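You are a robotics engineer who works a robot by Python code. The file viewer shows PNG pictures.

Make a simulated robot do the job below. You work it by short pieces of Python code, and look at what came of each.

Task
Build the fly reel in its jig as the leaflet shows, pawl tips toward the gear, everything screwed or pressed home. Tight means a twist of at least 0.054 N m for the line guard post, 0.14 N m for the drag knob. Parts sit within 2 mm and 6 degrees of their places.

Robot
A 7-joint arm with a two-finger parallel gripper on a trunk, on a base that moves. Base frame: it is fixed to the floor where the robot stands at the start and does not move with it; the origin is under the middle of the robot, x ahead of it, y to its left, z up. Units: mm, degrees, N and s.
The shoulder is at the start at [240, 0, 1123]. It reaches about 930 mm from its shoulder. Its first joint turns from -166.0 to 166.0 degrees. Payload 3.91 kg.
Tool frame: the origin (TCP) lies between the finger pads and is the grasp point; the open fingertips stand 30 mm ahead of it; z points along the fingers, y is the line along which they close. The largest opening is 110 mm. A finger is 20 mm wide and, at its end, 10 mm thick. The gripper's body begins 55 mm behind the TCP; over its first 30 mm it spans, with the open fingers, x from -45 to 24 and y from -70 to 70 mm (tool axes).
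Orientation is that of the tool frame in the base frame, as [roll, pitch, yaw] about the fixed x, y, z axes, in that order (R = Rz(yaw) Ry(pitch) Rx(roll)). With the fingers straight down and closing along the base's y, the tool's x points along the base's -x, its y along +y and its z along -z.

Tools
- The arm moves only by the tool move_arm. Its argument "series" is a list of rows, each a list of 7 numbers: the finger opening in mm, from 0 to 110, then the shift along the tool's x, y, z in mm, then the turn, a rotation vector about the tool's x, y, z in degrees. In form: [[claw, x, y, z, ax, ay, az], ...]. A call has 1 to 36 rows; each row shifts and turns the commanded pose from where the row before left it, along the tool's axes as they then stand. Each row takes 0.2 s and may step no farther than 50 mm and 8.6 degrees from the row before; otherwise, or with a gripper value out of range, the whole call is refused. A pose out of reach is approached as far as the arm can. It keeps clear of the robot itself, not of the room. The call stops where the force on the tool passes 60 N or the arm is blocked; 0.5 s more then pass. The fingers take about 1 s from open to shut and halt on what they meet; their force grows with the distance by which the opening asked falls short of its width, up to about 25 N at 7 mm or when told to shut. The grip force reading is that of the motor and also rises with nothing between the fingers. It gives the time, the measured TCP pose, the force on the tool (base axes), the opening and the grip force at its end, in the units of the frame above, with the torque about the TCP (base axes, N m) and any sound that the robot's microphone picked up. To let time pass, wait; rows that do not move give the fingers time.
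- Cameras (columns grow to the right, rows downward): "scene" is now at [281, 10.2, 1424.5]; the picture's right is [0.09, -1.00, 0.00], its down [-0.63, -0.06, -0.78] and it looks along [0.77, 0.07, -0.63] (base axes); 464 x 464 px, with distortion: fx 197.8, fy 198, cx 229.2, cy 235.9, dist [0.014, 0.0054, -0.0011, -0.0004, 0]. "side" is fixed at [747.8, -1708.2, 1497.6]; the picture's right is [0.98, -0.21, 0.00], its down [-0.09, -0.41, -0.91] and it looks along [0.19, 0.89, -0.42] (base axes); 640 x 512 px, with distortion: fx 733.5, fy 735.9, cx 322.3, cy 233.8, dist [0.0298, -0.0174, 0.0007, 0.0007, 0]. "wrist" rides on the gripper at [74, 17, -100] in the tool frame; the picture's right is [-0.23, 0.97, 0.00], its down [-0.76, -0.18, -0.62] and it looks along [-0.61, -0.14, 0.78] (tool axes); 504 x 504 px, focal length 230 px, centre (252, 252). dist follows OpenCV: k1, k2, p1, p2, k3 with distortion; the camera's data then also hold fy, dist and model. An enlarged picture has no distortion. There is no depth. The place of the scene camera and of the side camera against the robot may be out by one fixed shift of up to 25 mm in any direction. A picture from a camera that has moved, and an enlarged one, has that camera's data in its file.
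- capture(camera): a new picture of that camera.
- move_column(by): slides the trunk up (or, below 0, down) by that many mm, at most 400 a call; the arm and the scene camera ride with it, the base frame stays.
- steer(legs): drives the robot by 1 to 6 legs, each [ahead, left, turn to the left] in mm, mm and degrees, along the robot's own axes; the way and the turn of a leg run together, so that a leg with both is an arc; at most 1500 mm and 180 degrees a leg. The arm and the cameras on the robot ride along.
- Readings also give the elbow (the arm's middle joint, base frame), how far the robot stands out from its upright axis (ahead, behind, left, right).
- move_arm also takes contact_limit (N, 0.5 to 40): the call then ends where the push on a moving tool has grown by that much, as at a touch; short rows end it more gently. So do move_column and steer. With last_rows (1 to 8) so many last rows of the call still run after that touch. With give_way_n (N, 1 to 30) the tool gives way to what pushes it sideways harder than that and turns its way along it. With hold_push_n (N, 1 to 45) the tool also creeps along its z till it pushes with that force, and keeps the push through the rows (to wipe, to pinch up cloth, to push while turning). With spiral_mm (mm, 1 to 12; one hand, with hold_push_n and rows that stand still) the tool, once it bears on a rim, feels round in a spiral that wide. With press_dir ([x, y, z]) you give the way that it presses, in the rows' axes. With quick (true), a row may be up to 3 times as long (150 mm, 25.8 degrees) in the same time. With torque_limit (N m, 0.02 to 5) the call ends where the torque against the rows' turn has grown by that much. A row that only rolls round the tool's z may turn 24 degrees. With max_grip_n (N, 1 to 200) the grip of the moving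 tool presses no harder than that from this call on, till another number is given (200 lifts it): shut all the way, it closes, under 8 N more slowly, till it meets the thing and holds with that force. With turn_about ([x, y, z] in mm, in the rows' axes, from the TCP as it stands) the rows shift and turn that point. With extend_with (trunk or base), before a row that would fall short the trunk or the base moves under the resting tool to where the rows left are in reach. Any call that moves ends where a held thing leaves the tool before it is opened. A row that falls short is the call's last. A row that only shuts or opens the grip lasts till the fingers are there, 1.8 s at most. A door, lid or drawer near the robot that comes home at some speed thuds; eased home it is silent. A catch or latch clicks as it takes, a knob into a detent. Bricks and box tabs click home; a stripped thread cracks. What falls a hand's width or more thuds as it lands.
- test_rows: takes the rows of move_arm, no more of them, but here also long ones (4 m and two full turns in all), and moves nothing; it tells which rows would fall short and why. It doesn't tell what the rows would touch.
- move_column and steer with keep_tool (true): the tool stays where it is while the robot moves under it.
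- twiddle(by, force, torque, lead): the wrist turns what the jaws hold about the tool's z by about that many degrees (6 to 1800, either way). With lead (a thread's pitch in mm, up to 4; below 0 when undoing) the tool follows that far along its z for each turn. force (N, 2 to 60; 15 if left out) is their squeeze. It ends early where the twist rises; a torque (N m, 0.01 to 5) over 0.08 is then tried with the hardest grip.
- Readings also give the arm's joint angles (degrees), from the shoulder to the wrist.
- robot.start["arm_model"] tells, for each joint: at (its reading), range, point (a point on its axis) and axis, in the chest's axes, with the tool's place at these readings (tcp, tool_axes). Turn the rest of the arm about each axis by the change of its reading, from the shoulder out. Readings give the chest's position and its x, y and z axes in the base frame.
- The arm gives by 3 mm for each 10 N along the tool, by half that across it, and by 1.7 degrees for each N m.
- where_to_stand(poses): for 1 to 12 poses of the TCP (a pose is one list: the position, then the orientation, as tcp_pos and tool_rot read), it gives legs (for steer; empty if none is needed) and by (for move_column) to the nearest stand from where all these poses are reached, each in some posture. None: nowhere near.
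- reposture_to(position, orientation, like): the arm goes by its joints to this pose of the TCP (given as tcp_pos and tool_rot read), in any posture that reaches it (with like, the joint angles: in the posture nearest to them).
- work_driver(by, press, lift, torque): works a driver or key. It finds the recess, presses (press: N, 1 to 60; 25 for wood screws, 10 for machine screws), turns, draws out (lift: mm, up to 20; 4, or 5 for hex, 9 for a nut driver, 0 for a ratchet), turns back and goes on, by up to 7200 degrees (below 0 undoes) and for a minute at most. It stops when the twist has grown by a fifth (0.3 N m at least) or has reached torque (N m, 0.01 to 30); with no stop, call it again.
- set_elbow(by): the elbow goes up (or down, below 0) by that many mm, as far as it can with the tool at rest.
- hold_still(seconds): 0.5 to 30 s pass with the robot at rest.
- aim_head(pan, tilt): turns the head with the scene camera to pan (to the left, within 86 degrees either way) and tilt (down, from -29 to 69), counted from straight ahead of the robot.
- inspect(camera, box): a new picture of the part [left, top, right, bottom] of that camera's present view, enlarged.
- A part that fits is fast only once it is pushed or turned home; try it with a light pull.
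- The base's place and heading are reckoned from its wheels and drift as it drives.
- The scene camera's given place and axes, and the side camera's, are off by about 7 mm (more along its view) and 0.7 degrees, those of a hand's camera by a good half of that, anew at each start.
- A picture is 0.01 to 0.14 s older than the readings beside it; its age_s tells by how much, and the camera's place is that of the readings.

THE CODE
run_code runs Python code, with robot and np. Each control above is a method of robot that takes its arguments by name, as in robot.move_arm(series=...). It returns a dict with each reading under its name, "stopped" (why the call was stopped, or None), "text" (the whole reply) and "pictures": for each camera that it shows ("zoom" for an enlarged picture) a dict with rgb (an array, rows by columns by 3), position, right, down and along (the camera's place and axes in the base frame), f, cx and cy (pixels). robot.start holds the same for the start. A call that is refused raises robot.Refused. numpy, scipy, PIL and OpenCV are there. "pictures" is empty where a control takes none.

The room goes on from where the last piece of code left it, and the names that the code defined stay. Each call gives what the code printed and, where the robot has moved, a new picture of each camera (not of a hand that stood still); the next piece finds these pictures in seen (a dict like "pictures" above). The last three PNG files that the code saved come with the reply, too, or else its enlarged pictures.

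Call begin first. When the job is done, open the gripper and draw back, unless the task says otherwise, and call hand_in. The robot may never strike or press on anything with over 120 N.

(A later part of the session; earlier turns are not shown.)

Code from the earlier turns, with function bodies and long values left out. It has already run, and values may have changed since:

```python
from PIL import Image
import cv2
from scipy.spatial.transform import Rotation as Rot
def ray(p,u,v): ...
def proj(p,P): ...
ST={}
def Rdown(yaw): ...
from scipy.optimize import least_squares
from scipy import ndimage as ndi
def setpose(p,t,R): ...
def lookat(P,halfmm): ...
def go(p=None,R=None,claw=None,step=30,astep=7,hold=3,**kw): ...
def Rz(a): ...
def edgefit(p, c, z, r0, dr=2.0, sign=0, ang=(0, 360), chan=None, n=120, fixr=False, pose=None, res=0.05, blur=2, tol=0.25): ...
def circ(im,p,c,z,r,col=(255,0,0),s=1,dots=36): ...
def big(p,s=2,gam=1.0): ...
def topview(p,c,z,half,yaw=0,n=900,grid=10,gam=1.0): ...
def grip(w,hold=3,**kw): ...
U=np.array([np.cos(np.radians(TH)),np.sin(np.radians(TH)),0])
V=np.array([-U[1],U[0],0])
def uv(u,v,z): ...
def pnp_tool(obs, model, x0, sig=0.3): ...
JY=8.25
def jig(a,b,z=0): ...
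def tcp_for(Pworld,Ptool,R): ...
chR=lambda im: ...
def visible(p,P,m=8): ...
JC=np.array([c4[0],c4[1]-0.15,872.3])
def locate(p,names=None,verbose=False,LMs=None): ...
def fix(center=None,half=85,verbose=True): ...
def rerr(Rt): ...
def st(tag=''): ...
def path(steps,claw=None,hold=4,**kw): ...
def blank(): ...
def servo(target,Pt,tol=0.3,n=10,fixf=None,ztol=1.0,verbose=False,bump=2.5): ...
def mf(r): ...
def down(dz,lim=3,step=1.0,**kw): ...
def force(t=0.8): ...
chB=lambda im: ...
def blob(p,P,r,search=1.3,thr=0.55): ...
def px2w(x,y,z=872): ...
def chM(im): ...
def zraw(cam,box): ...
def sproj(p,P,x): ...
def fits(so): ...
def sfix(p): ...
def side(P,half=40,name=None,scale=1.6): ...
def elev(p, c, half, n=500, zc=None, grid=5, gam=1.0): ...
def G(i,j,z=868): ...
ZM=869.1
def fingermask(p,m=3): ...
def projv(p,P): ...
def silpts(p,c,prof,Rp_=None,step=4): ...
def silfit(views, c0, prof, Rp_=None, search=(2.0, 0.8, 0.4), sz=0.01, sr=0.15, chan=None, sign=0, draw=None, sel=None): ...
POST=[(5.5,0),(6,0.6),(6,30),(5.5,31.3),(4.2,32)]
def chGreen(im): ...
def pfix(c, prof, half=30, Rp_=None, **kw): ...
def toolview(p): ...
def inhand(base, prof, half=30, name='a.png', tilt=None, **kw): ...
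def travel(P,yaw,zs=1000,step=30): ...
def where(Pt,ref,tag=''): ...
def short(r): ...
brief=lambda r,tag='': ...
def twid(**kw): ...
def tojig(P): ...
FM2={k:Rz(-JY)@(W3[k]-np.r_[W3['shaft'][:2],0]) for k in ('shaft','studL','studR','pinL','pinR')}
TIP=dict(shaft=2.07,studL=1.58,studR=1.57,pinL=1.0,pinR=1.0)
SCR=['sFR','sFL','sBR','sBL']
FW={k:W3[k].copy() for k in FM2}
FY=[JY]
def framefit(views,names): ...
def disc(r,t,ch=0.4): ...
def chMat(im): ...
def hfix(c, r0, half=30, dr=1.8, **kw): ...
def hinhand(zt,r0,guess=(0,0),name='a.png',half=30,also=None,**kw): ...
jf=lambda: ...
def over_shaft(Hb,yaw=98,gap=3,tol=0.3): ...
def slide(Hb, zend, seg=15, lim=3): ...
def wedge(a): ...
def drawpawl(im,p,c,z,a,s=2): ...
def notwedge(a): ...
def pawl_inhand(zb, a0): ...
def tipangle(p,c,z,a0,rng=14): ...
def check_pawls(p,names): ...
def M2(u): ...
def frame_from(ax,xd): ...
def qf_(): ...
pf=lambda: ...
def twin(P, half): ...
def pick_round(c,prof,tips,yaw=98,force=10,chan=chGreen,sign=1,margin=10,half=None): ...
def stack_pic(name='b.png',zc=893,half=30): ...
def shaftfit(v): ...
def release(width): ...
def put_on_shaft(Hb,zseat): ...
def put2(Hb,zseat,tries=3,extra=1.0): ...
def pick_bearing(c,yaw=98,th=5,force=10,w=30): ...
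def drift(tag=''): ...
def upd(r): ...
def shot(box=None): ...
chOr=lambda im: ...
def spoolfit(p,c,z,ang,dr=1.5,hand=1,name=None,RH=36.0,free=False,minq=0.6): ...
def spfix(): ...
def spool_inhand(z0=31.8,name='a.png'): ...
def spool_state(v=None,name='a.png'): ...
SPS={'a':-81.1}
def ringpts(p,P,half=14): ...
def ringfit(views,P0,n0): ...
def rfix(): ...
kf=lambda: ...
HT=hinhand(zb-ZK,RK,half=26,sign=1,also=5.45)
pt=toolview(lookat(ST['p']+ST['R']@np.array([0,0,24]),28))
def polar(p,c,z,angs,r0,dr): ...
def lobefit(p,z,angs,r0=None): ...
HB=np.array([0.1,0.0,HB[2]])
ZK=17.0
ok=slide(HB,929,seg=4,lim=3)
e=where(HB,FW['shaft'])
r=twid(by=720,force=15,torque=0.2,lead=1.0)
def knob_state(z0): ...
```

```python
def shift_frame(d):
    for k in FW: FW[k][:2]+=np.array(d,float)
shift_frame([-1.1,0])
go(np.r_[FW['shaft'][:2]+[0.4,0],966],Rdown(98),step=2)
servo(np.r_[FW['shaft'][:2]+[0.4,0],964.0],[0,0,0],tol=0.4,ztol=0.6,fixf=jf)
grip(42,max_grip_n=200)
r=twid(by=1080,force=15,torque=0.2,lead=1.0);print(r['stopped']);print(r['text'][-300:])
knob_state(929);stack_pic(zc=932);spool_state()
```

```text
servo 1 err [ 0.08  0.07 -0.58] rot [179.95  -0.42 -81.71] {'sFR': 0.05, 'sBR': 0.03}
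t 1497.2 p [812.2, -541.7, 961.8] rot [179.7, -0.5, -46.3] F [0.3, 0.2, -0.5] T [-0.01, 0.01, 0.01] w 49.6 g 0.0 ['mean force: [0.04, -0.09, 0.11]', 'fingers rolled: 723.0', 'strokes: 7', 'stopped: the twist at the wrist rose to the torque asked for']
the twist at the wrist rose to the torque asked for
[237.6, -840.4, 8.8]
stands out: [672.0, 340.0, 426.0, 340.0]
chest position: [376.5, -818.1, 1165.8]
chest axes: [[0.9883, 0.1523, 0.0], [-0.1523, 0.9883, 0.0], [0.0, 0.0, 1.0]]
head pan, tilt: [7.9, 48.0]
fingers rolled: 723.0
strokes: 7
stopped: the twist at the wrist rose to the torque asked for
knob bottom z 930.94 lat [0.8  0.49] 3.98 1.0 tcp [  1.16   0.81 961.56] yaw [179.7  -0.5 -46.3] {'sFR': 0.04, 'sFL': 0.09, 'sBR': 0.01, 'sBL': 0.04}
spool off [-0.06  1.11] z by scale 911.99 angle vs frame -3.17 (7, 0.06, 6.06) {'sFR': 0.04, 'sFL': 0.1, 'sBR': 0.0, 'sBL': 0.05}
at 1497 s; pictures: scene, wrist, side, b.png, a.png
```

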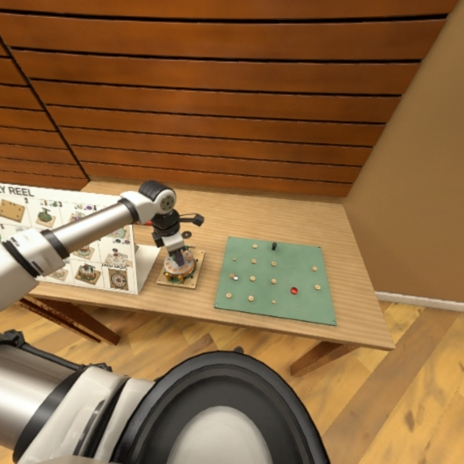

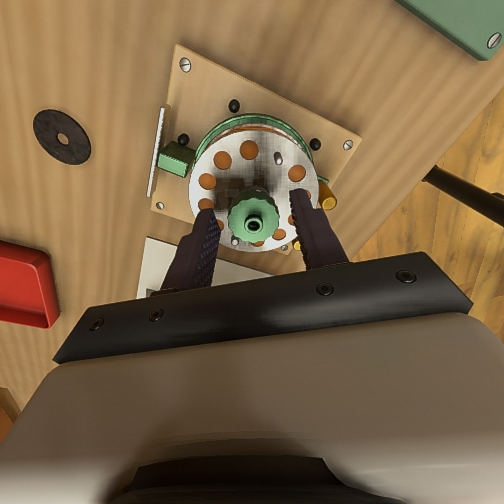

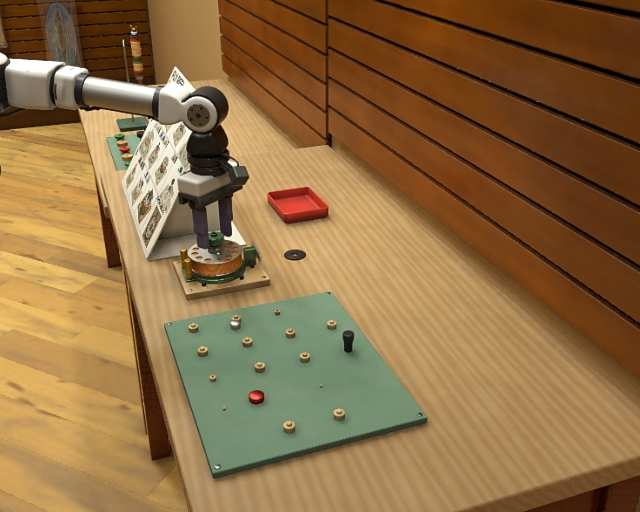

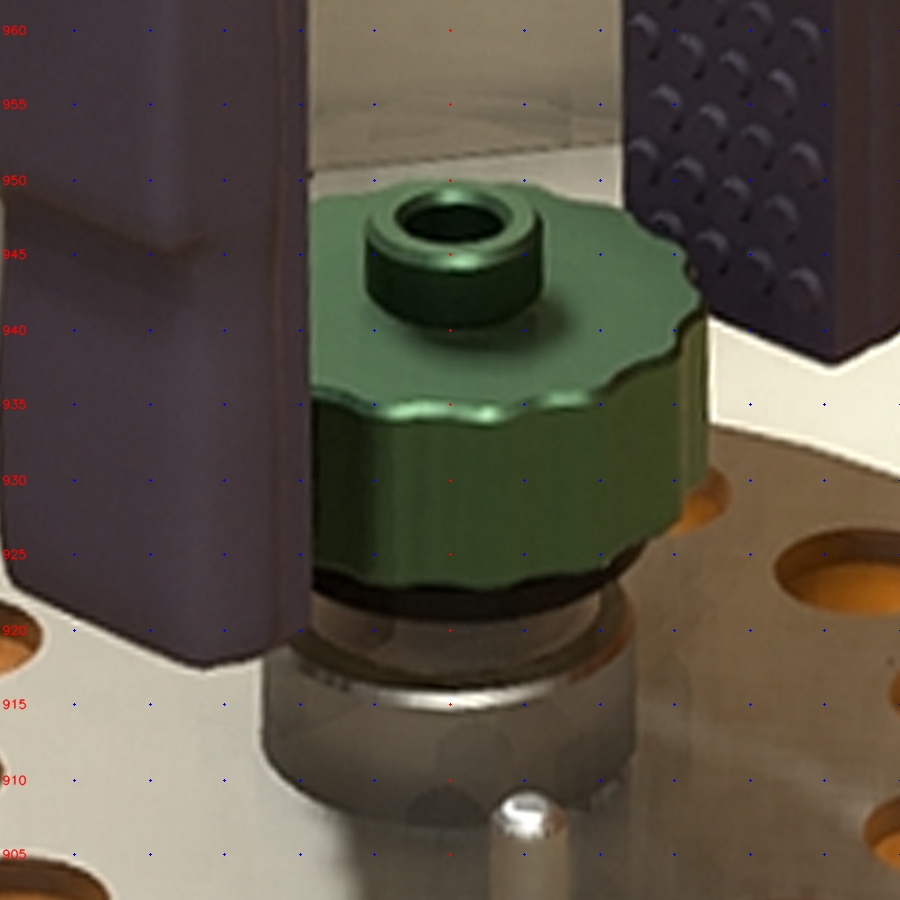

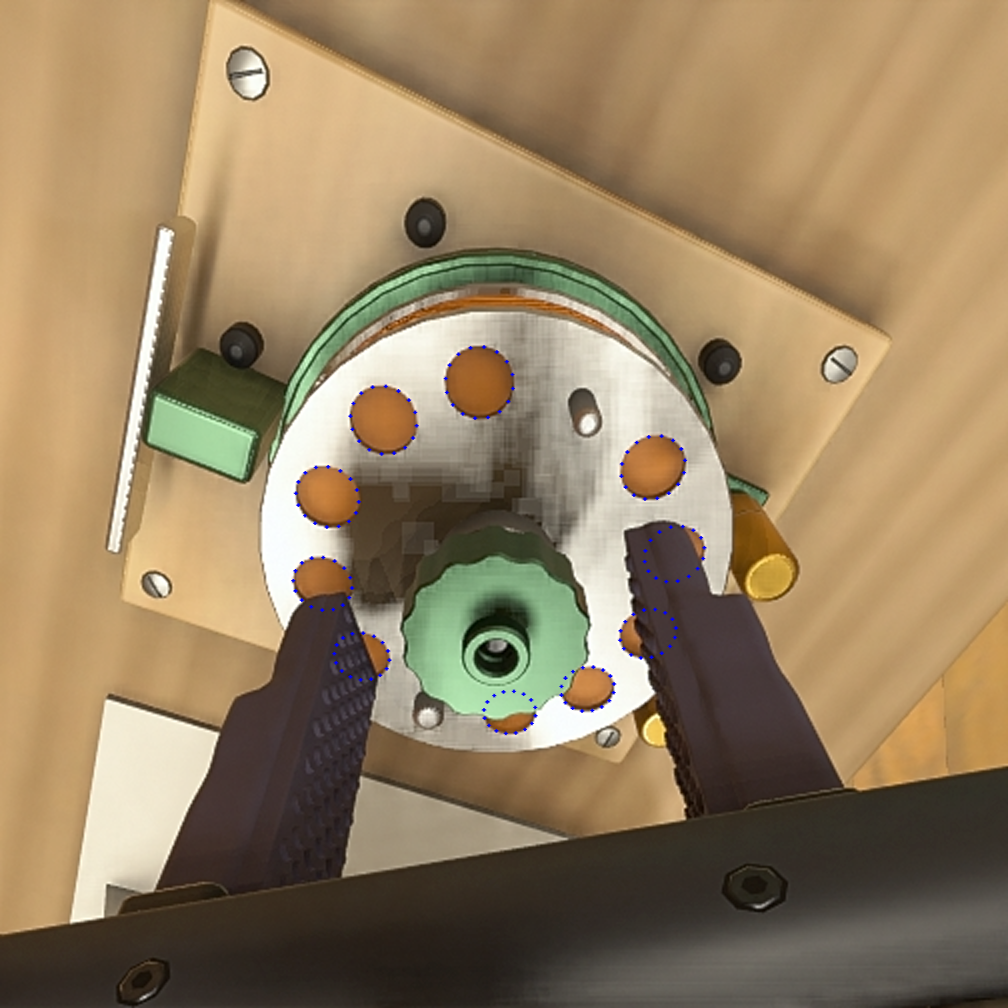

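```python
path([(0,0,4)]*8)
go(np.r_[JC[:2],1000]-20*V,Rdown(98),step=8)
print(FM2,TIP,POST)
def frame_state(name='a.png'):
    v=locate(lookat(jig(0,-5,20),100),SCR);im=big(v,2,0.9);pts=[]
    for k in ('studL','studR'):
        P=np.r_[FW[k][:2],913.6]
        x,qf=edgefit(v,P,913.6,RP_,2.5,sign=-1,chan=chB,fixr=True);x,qf=edgefit(v,x,913.6,RP_,0.6,sign=-1,chan=chB);print(k,(x[:2]-P[:2]).round(2),x[2].round(2),round(qf,2));circ(im,v,x,913.6,x[2],s=2,dots=16);pts.append(x[:2])
    Image.fromarray(im).save(name);return v,pts
RP_=4.8
v,pts=frame_state()
d=pts[0]-pts[1];a=np.degrees(np.arctan2(d[1],d[0]))-90;print('yaw from posts',a,'old',FY,(pts[0]+pts[1])/2-(Rz(a)@((FM2['studL']+FM2['studR'])/2))[:2])
spool_state(v,name='c.png');print(SPS)
Image.fromarray(topview(v,JC[:2],877.2,85,JY,1000,grid=0)).save('b.png')
```

```text
{'shaft': array([  0.   ,   0.   , 940.846]), 'studL': array([-52.472,  20.549, 890.786]), 'studR': array([-52.238, -21.392, 890.745]), 'pinL': array([ -0.171,  32.897, 885.26 ]), 'pinR': array([  0.145, -32.696, 884.329])} {'shaft': 2.07, 'studL': 1.58, 'studR': 1.57, 'pinL': 1.0, 'pinR': 1.0} [(5.5, 0), (6, 0.6), (6, 30), (5.5, 31.3), (4.2, 32)]
studL [0.98 2.59] 4.58 0.63
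studR [-0.66  3.28] 4.51 1.0
yaw from posts 7.095295746184632 old [np.float64(8.89149898093182)] [ 810.936 -541.224]
spool off [-0.12  1.18] z by scale 912.01 angle vs frame -3.15 (8, 0.04, 6.06) {'sFR': 0.01, 'sBR': 0.02}
{'a': np.float64(-84.2590751369168), 'c': array([ 810.415, -541.357,  912.3  ])}
at 1502 s; pictures: scene, wrist, side, a.png, c.png, b.png
```

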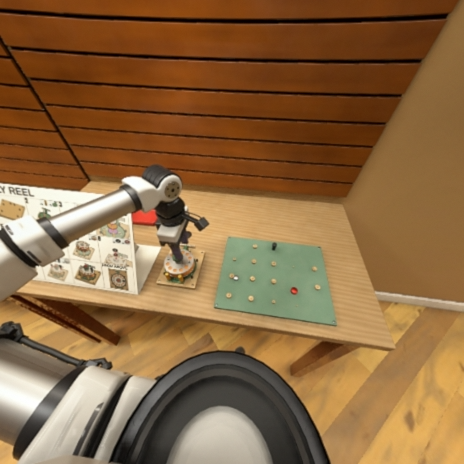

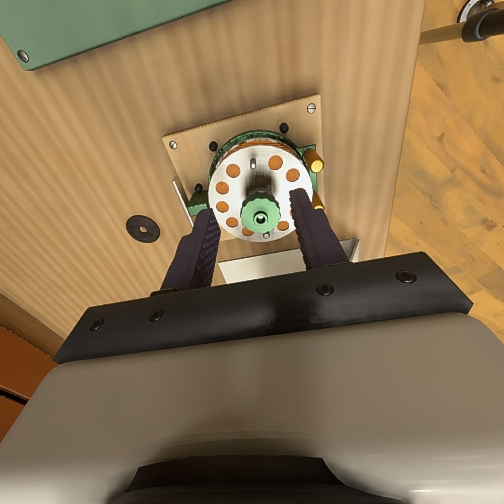

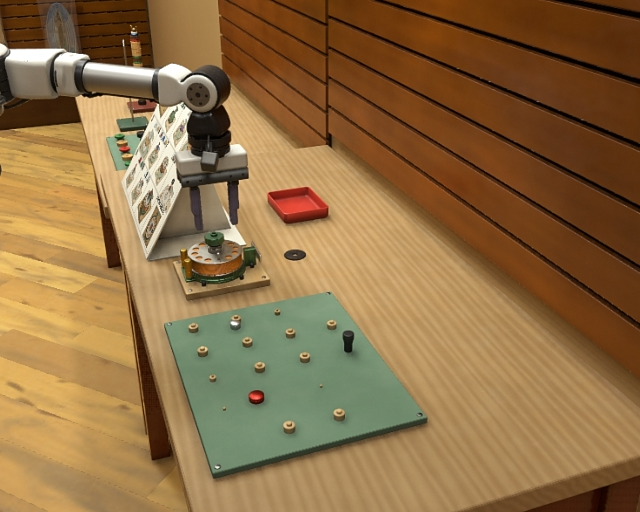

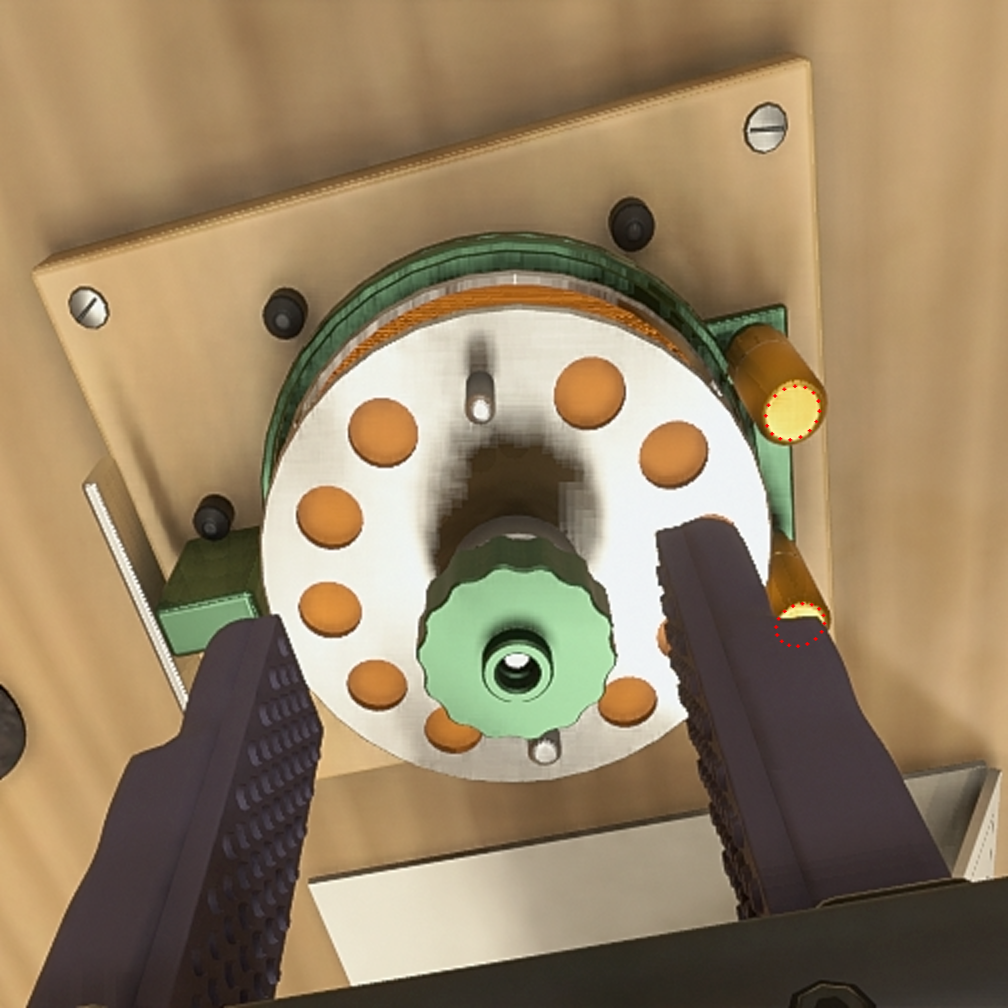

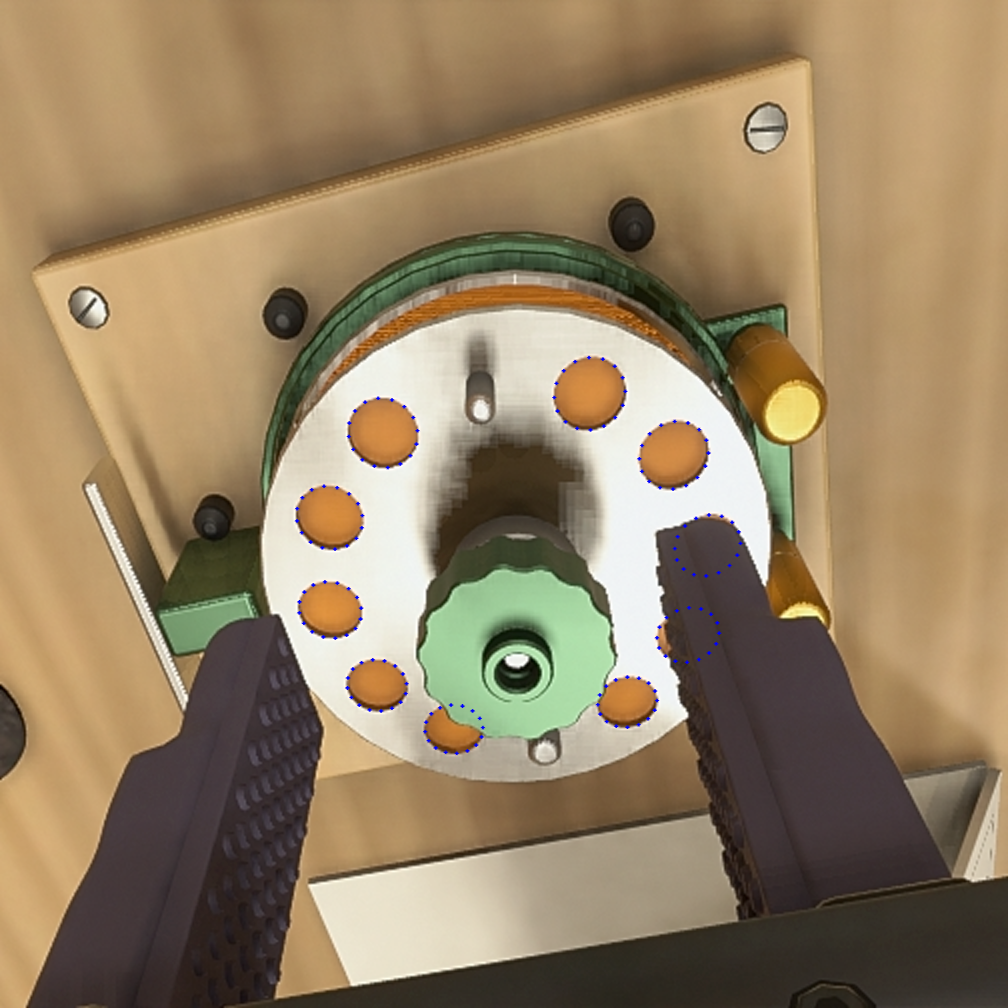

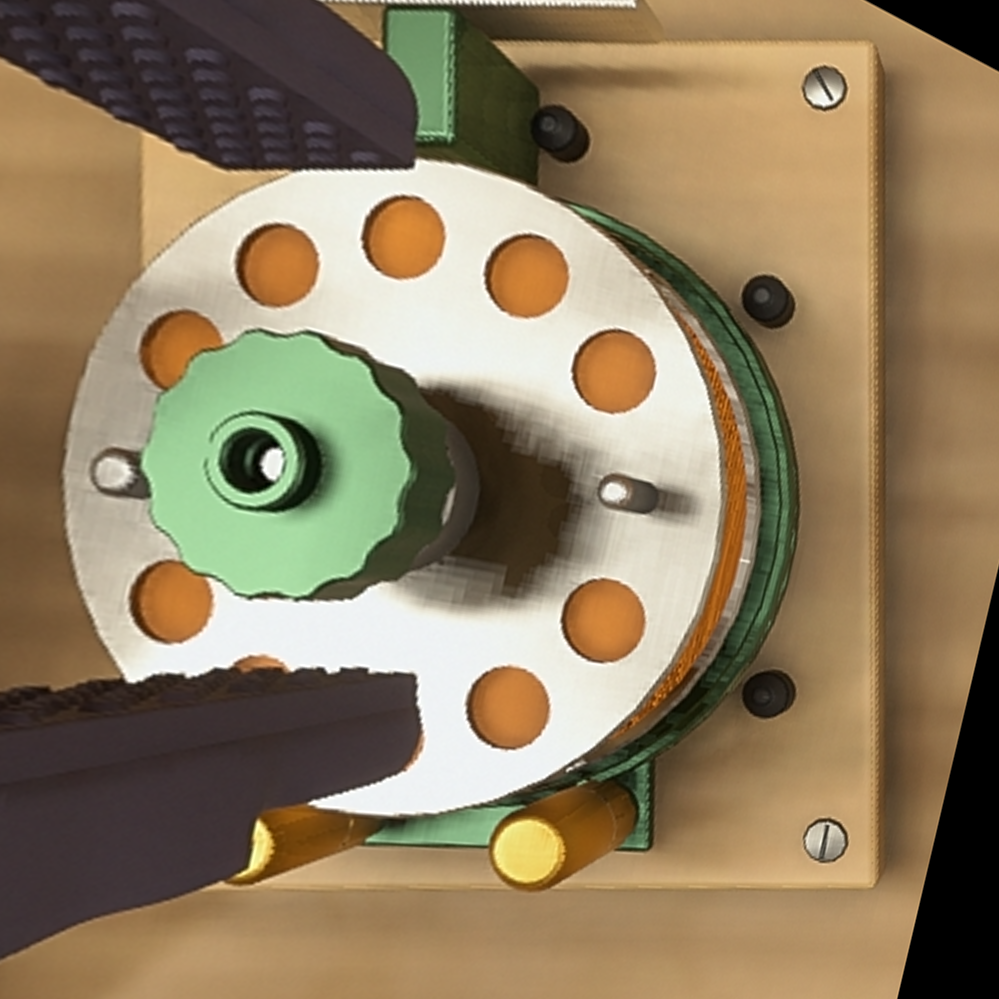

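```python
def set_frame(c,a):
    FY[0]=a
    for k in FW: FW[k][:2]=np.array(c[:2])+(Rz(a)@FM2[k])[:2]
set_frame([810.9,-541.3],7.0)
CP=uv(692,-1027,ZM)
travel(CP,98);grip(34);go(CP+[0,0,55],Rdown(98),step=10)
p=lookat(CP+[0,0,5],22);Image.fromarray(big(p,2,0.7)).save('c.png');Image.fromarray(topview(p,CP[:2],ZM+8,20,0,800,grid=5,gam=0.7)).save('a.png')
ps=side(CP);Image.fromarray(elev(ps,CP+[0,0,5],18,900,grid=1,gam=0.7)).save('b.png')
```

```text
at 1508 s; pictures: scene, wrist, side, c.png, a.png, b.png
```

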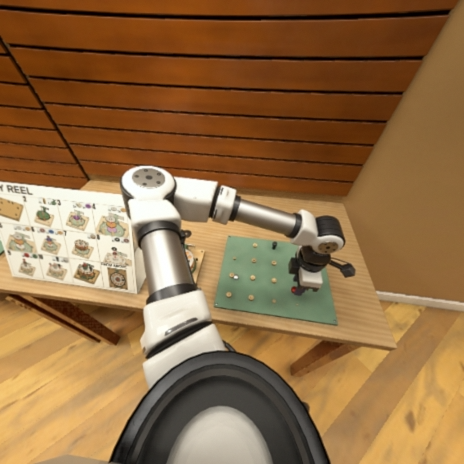

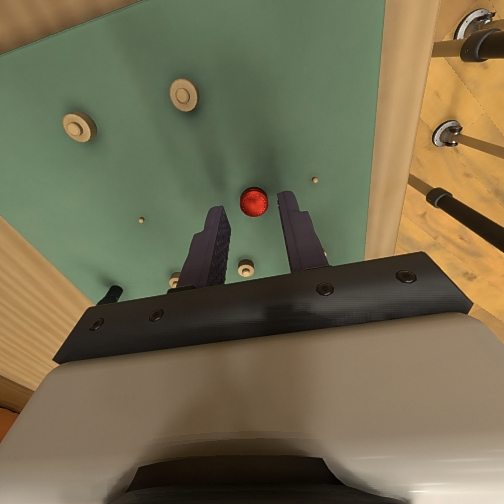

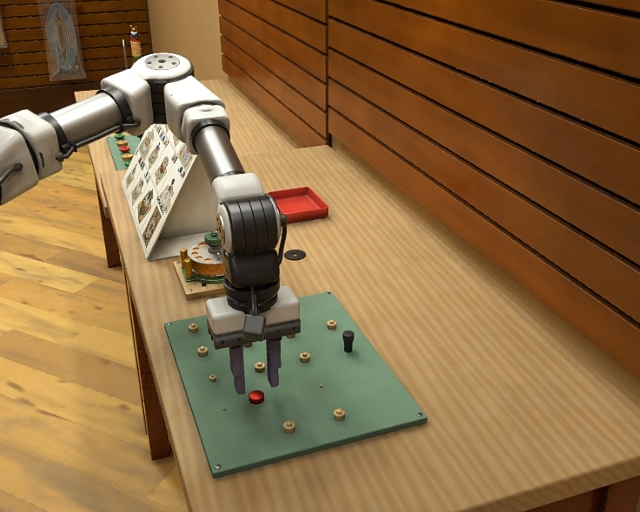

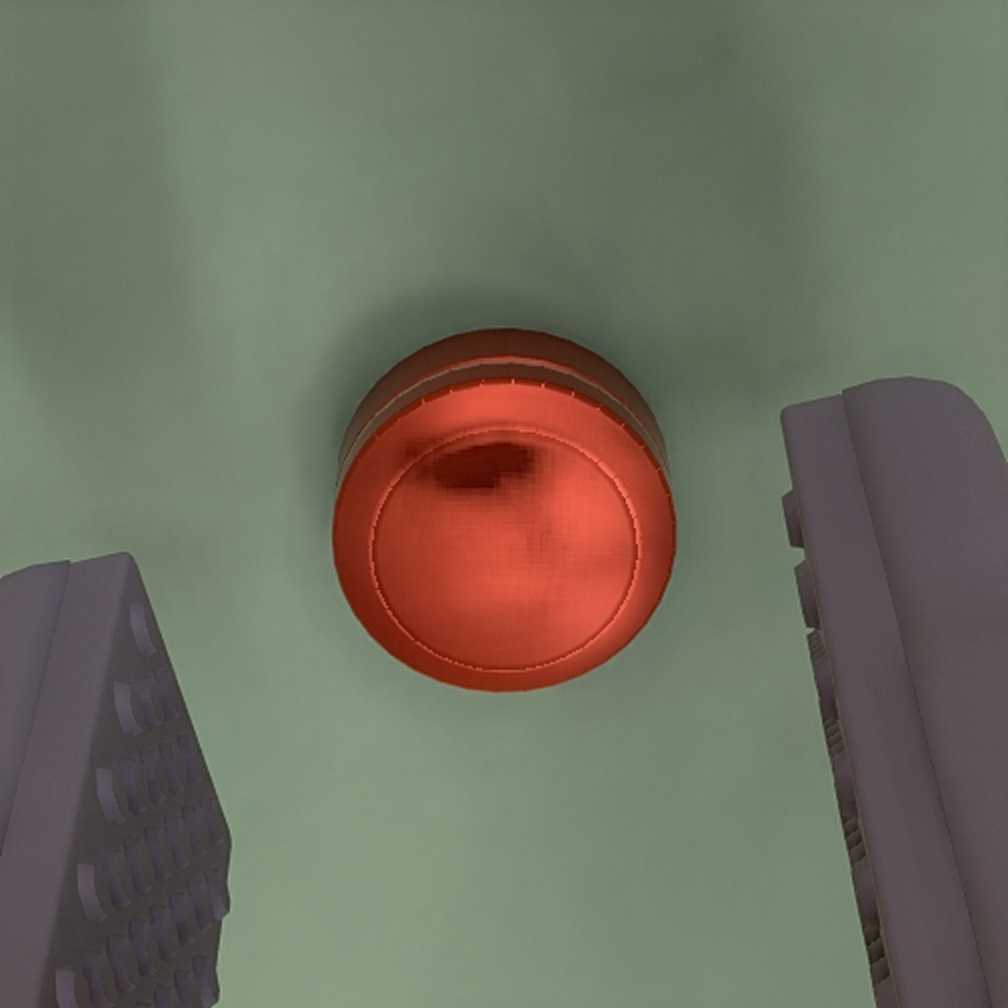

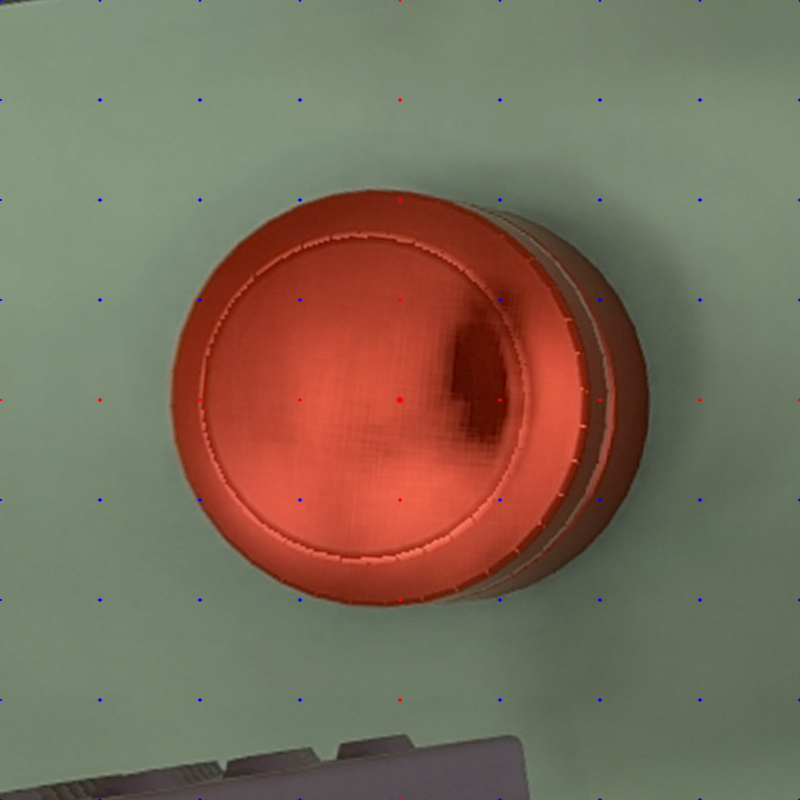

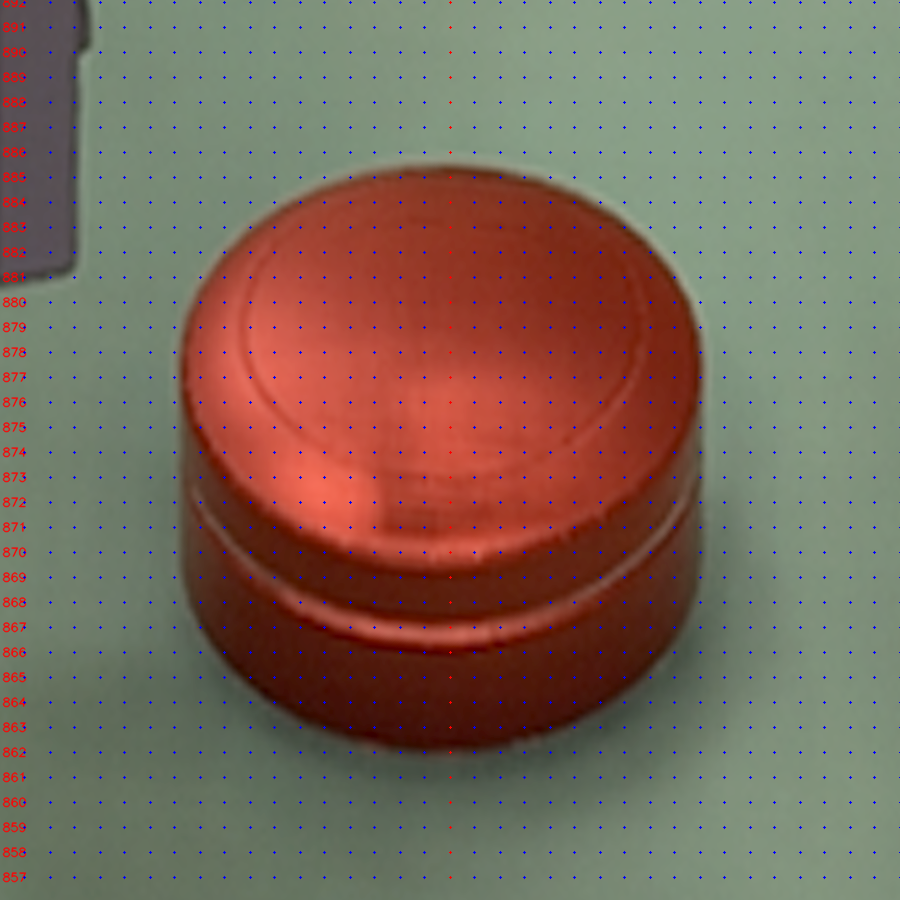

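```python
CAP=[(9.75,0),(10.35,0.6),(10.35,7.9),(8.1,9.5),(4,10.4),(0.1,10.6)]
dr=[];cc,sw,qf=silfit(p,CP,CAP,chan=chGreen,sign=1,search=(3.0,1.0,0.4),draw=dr);print(cc-CP,sw,qf);Image.fromarray(dr[0]).save('b.png')
def pick2(c,prof,tips,yaw=98,force=10,chan=chGreen,sign=1,margin=10,half=None,rg=None,lift=True):
    c=np.array(c,float);r_=max(a for a,b in prof);h=max(b for a,b in prof);half=half or max(20,r_*1.5);rg=rg or r_
    grip(2*r_+margin);go(c+[0,0,h+40],Rdown(yaw),step=6)
    pf=lambda:pfix(c,prof,half,chan=chan,sign=sign)
    servo(c+[0,0,h+38],[0,0,0],tol=1.0,ztol=3,fixf=pf)
    r=go(c+[0,0,tips+31.5],Rdown(yaw),step=3,contact_limit=2);assert not r['stopped']
    p=servo(c+[0,0,tips+30],[0,0,0],tol=0.45,ztol=0.6,fixf=pf);assert p['res'][1]>0.5
    grip(2*r_+4);grip(0,max_grip_n=5);r=grip(0,max_grip_n=force);brief(r)
    assert abs(r['gripper_width']-2*rg)<2.5
    zb=p['t'][2]-c[2]
    path([(0,0,2)]*4+[(0,0,5)]*5)
    return inhand([0,0,zb],prof,half,name='a.png',chan=chan,sign=sign)
HB=pick2(cc,CAP,2.2,force=20);print(HB)
P=ST['p']+ST['R']@HB;Image.fromarray(elev(side(P),P+[0,0,6],24,900,grid=2,gam=0.7)).save('c.png')
```

```text
[0.077 1.076 0.   ] 0.05 0.95
servo 0 err [ 0.93  0.35 -2.22] rot [-179.77   -0.02  -82.21] (0.08, 0.97)
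servo 2 err [-0.05  0.39 -0.43] rot [-179.63    0.01  -81.78] (0.09, 0.96)
t 1518.8 p [835.0, -914.8, 901.4] rot [179.8, 0.0, -81.6] F [-1.4, 0.0, 0.6] T [0.04, -0.01, 0.02] w 20.7 g 18.7 ['mean force: [-0.01, -0.19, 0.19]']
in hand [-0.4  -0.02 32.63] 0.08 0.98
[-0.399 -0.022 32.633]
at 1522 s; pictures: scene, wrist, side, b.png, a.png, c.png
```

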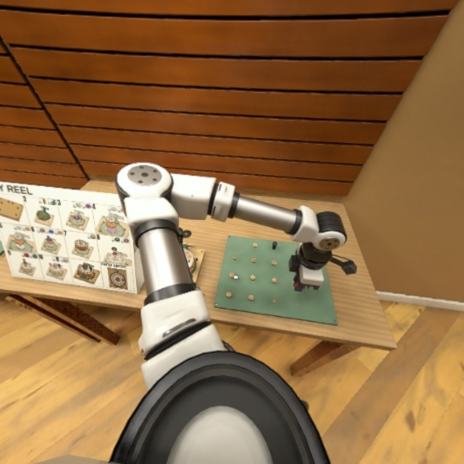

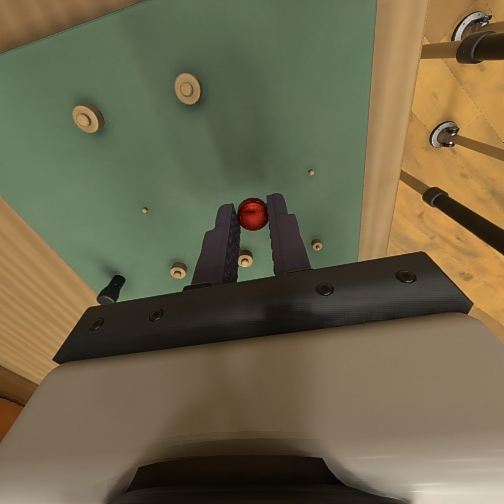

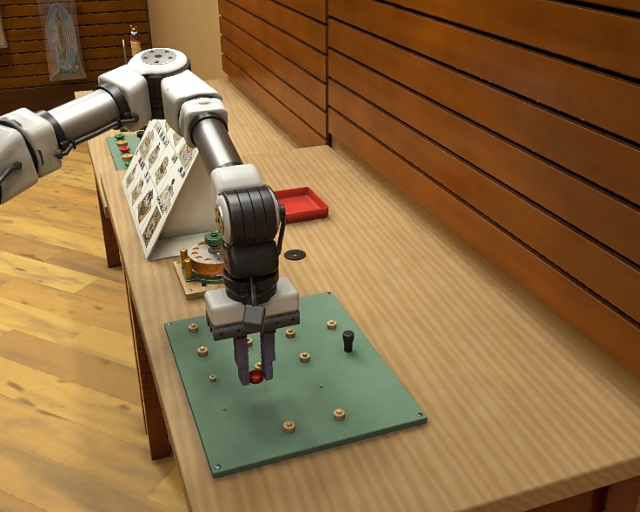

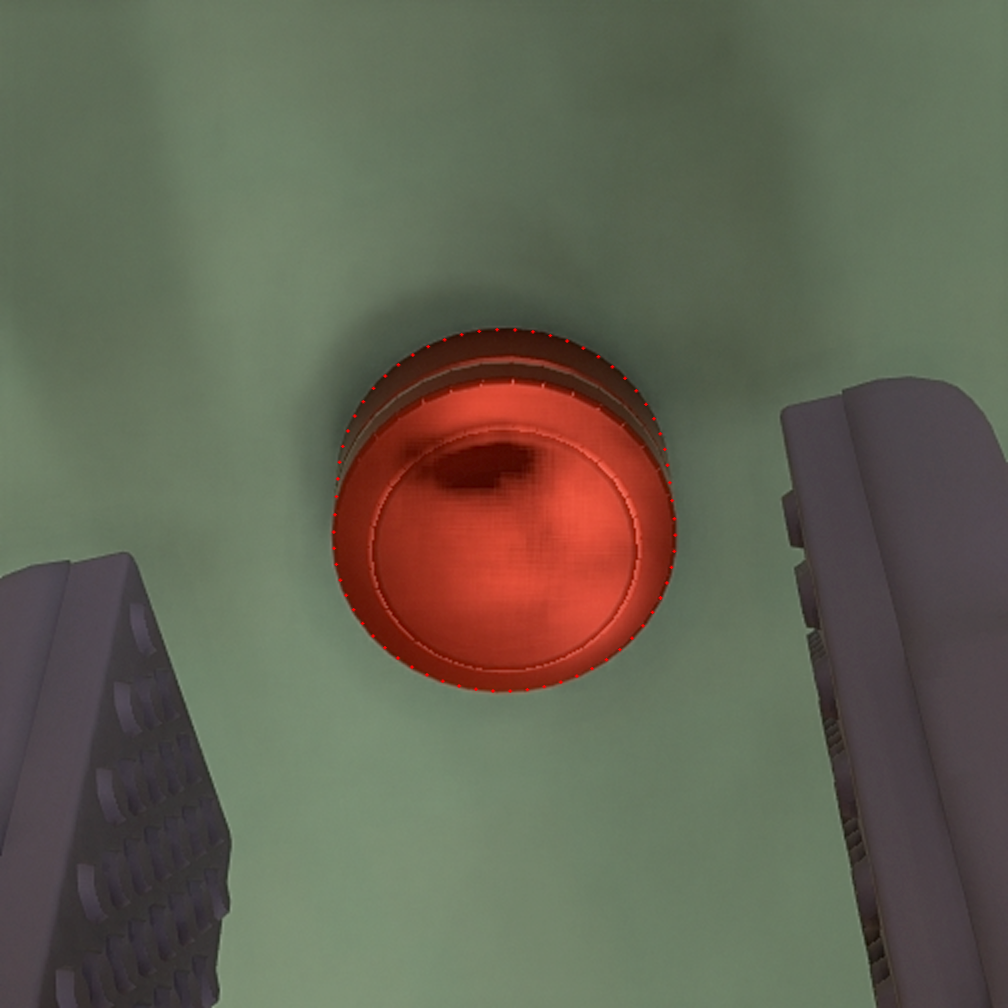

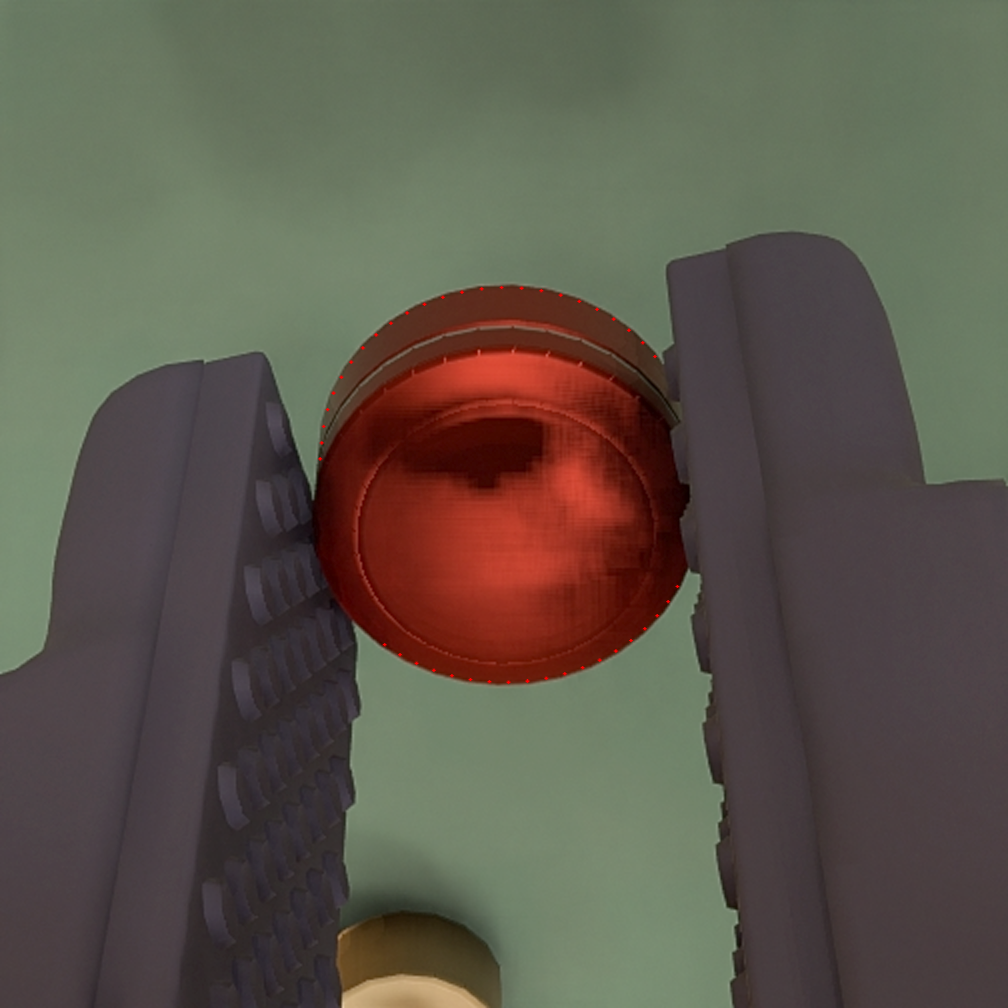

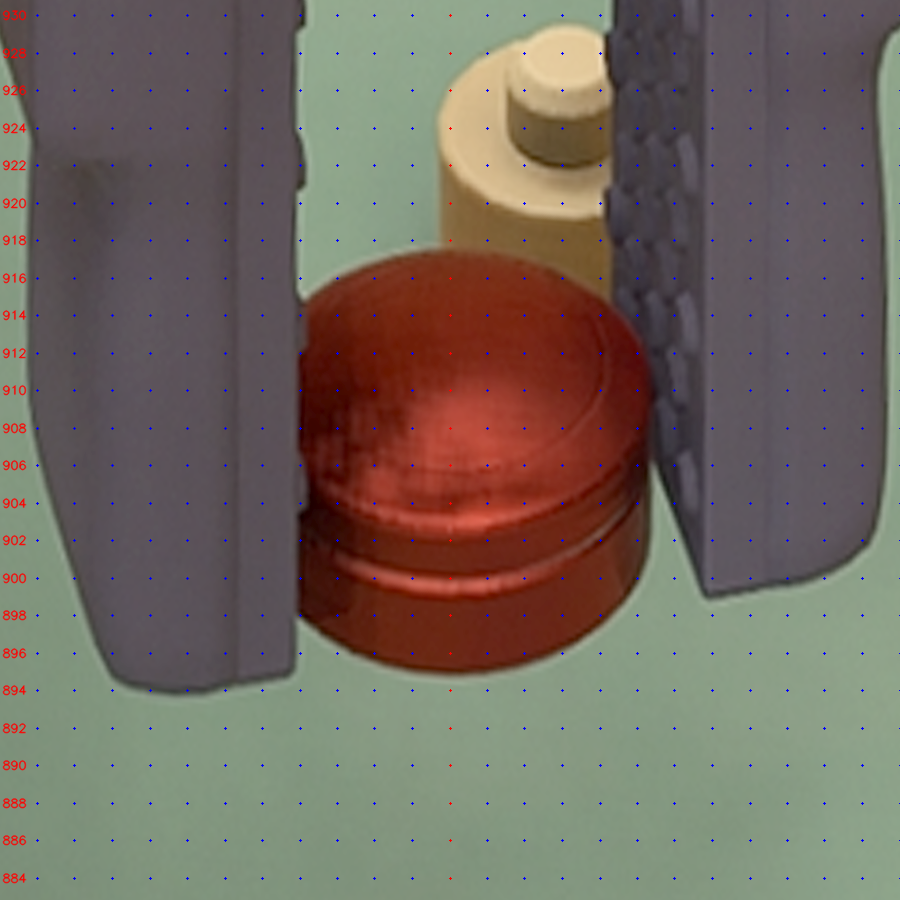

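```python
HB=np.array([-0.25,0.0,32.4])
BOSS=np.r_[FW['shaft'][:2],946.0]
def meet(rays):
    A=sum(np.eye(3)-np.outer(d,d) for o,d in rays);b=sum((np.eye(3)-np.outer(d,d))@o for o,d in rays);P=np.linalg.solve(A,b)
    return P,[round(float(np.linalg.norm(np.cross(P-o,d))),2) for o,d in rays]
rays=[];ims=[];VW=[]
for yaw,offs in ((98,12*V),(178,-12*U)):
    travel(np.r_[BOSS[:2],1015]+offs,yaw,zs=1015)
    v=locate(lookat(jig(0,0,15),112),SCR);q=lookat(BOSS,22);setpose(q,v['t'],v['R']);VW.append(v)
    x,qf=edgefit(q,BOSS,946,4.0,1.3,sign=1,fixr=True);x,qf=edgefit(q,x,946,4.0,0.4,sign=1);print(x,qf,v['res'])
    rays.append(ray(q,*proj(q,np.r_[x[:2],946])));im=big(q,1,0.8);circ(im,q,x,946,x[2],dots=16);ims.append(im)
print(meet(rays));Image.fromarray(np.hstack(ims)).save('a.png');Image.fromarray(big(v,2,0.9)).save('b.png')
```

```text
[ 810.819 -540.961    3.986] 1.0 {'sFR': 0.03, 'sFL': 0.02, 'sBR': 0.05, 'sBL': 0.02}
[ 810.663 -541.168    3.982] 1.0 {'sFR': 0.06, 'sBL': 0.04}
(array([ 810.825, -541.197,  946.535]), [0.04, 0.04])
at 1530 s; pictures: scene, wrist, side, a.png, b.png
```

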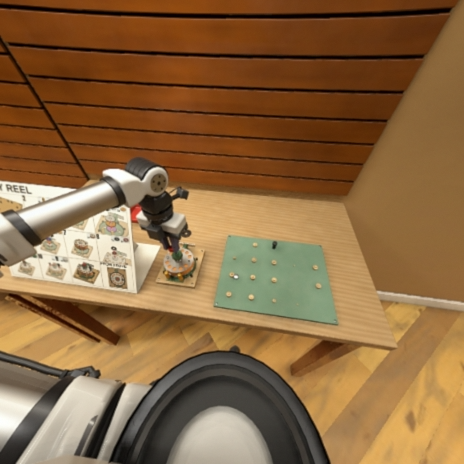

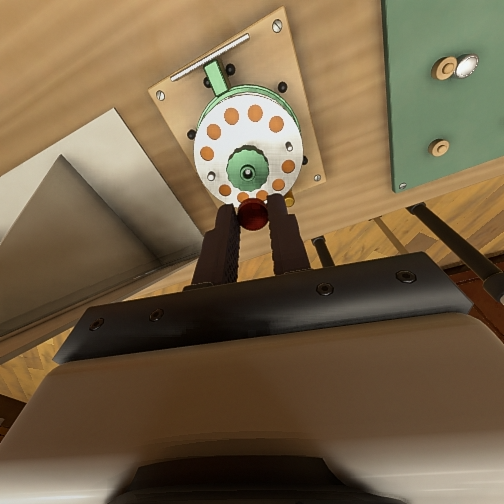

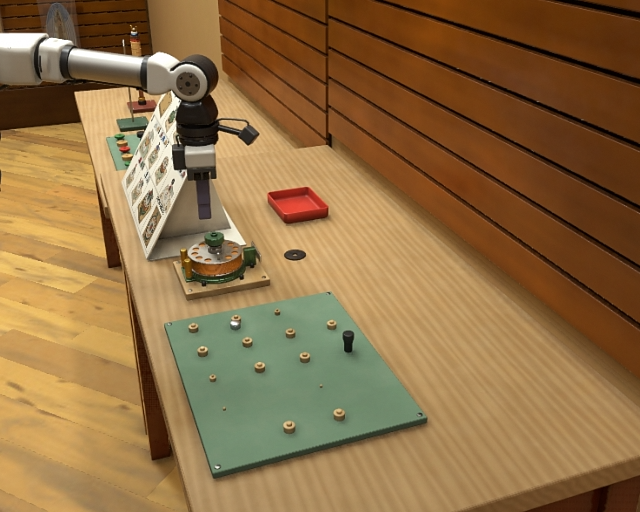

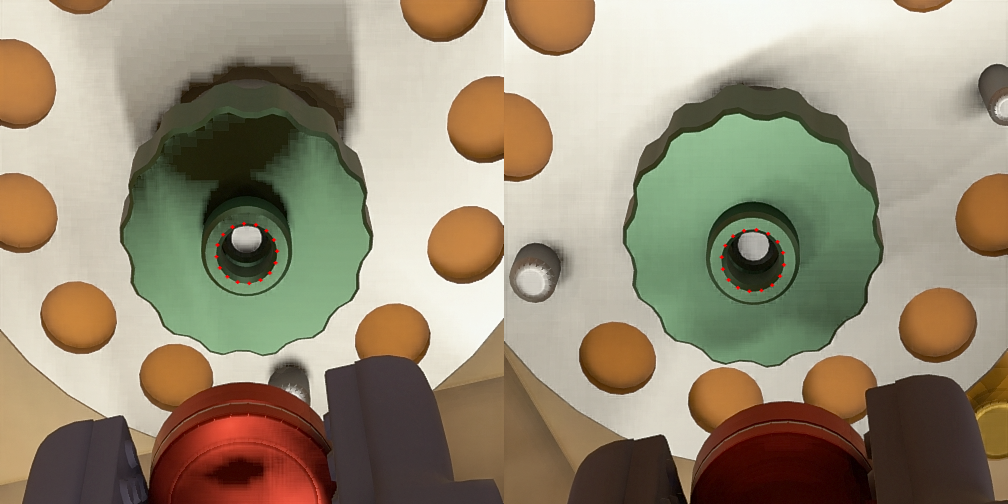

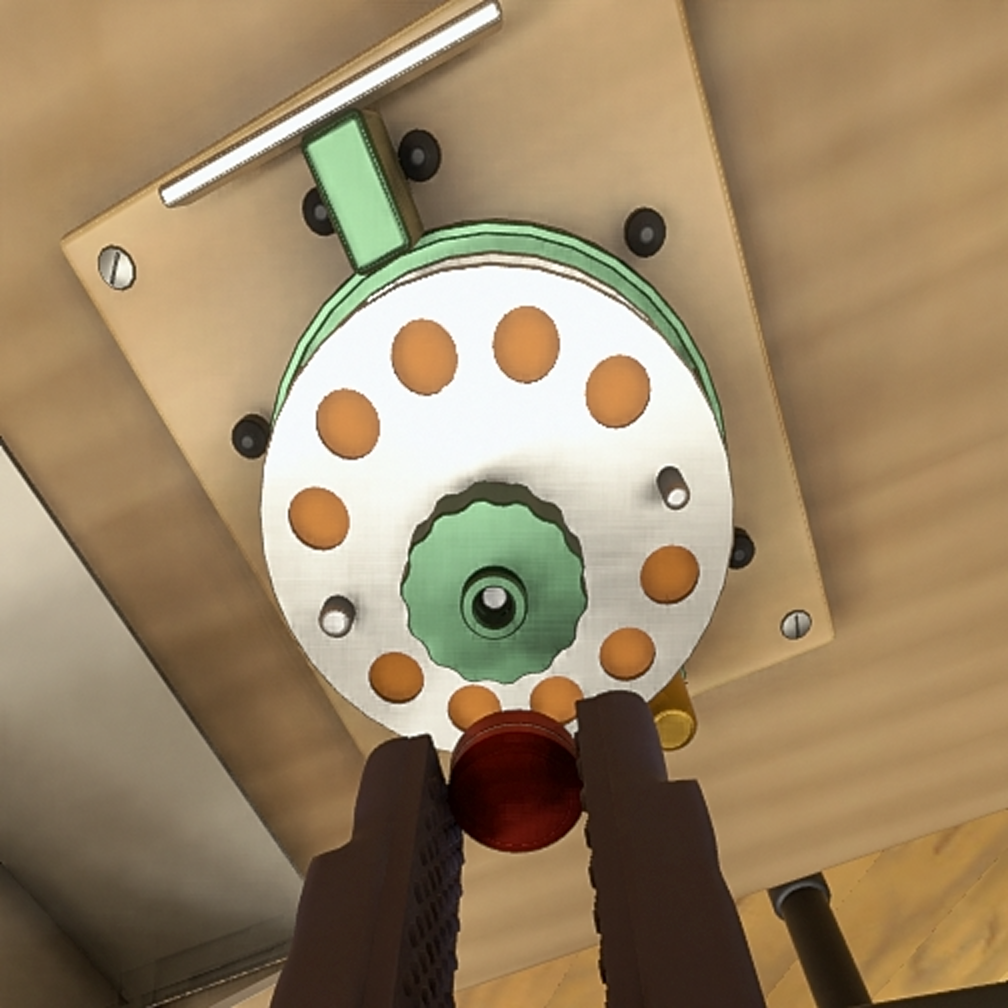

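```python
BOSS=np.array([810.83,-541.18,946.3]);set_frame(BOSS,7.0)
travel(np.r_[BOSS[:2],1005],98,zs=1005)
go(BOSS+[0,0,HB[2]+6],Rdown(98),step=5,contact_limit=3)
servo(BOSS+[0,0,1.5],HB,tol=0.2,ztol=0.7,fixf=jf,bump=2)
r=path([(0,0,-0.6)]*14,hold=2,contact_limit=3);print(r['stopped'],r['contact_force'],r.get('sound'))
where(HB,BOSS);stack_pic(zc=942,half=25)
```

```text
servo 2 err [-0.08 -0.16 -0.69] rot [-179.98    0.09  -81.81] {'sFR': 0.01, 'sFL': 0.0, 'sBR': 0.04}
STOPPED stopped in row 15: the force on the tool changed by as much as was asked; the commanded pose now lies on the row's line, as far along as the tool got
stopped in row 15: the force on the tool changed by as much as was asked; the commanded pose now lies on the row's line, as far along as the tool got [0.3, -0.2, 0.6] None
 part-ref [-0.3  -0.18 -5.05] rot [-179.9    0.1  -81.8] 4
at 1540 s; pictures: scene, wrist, side, b.png
```

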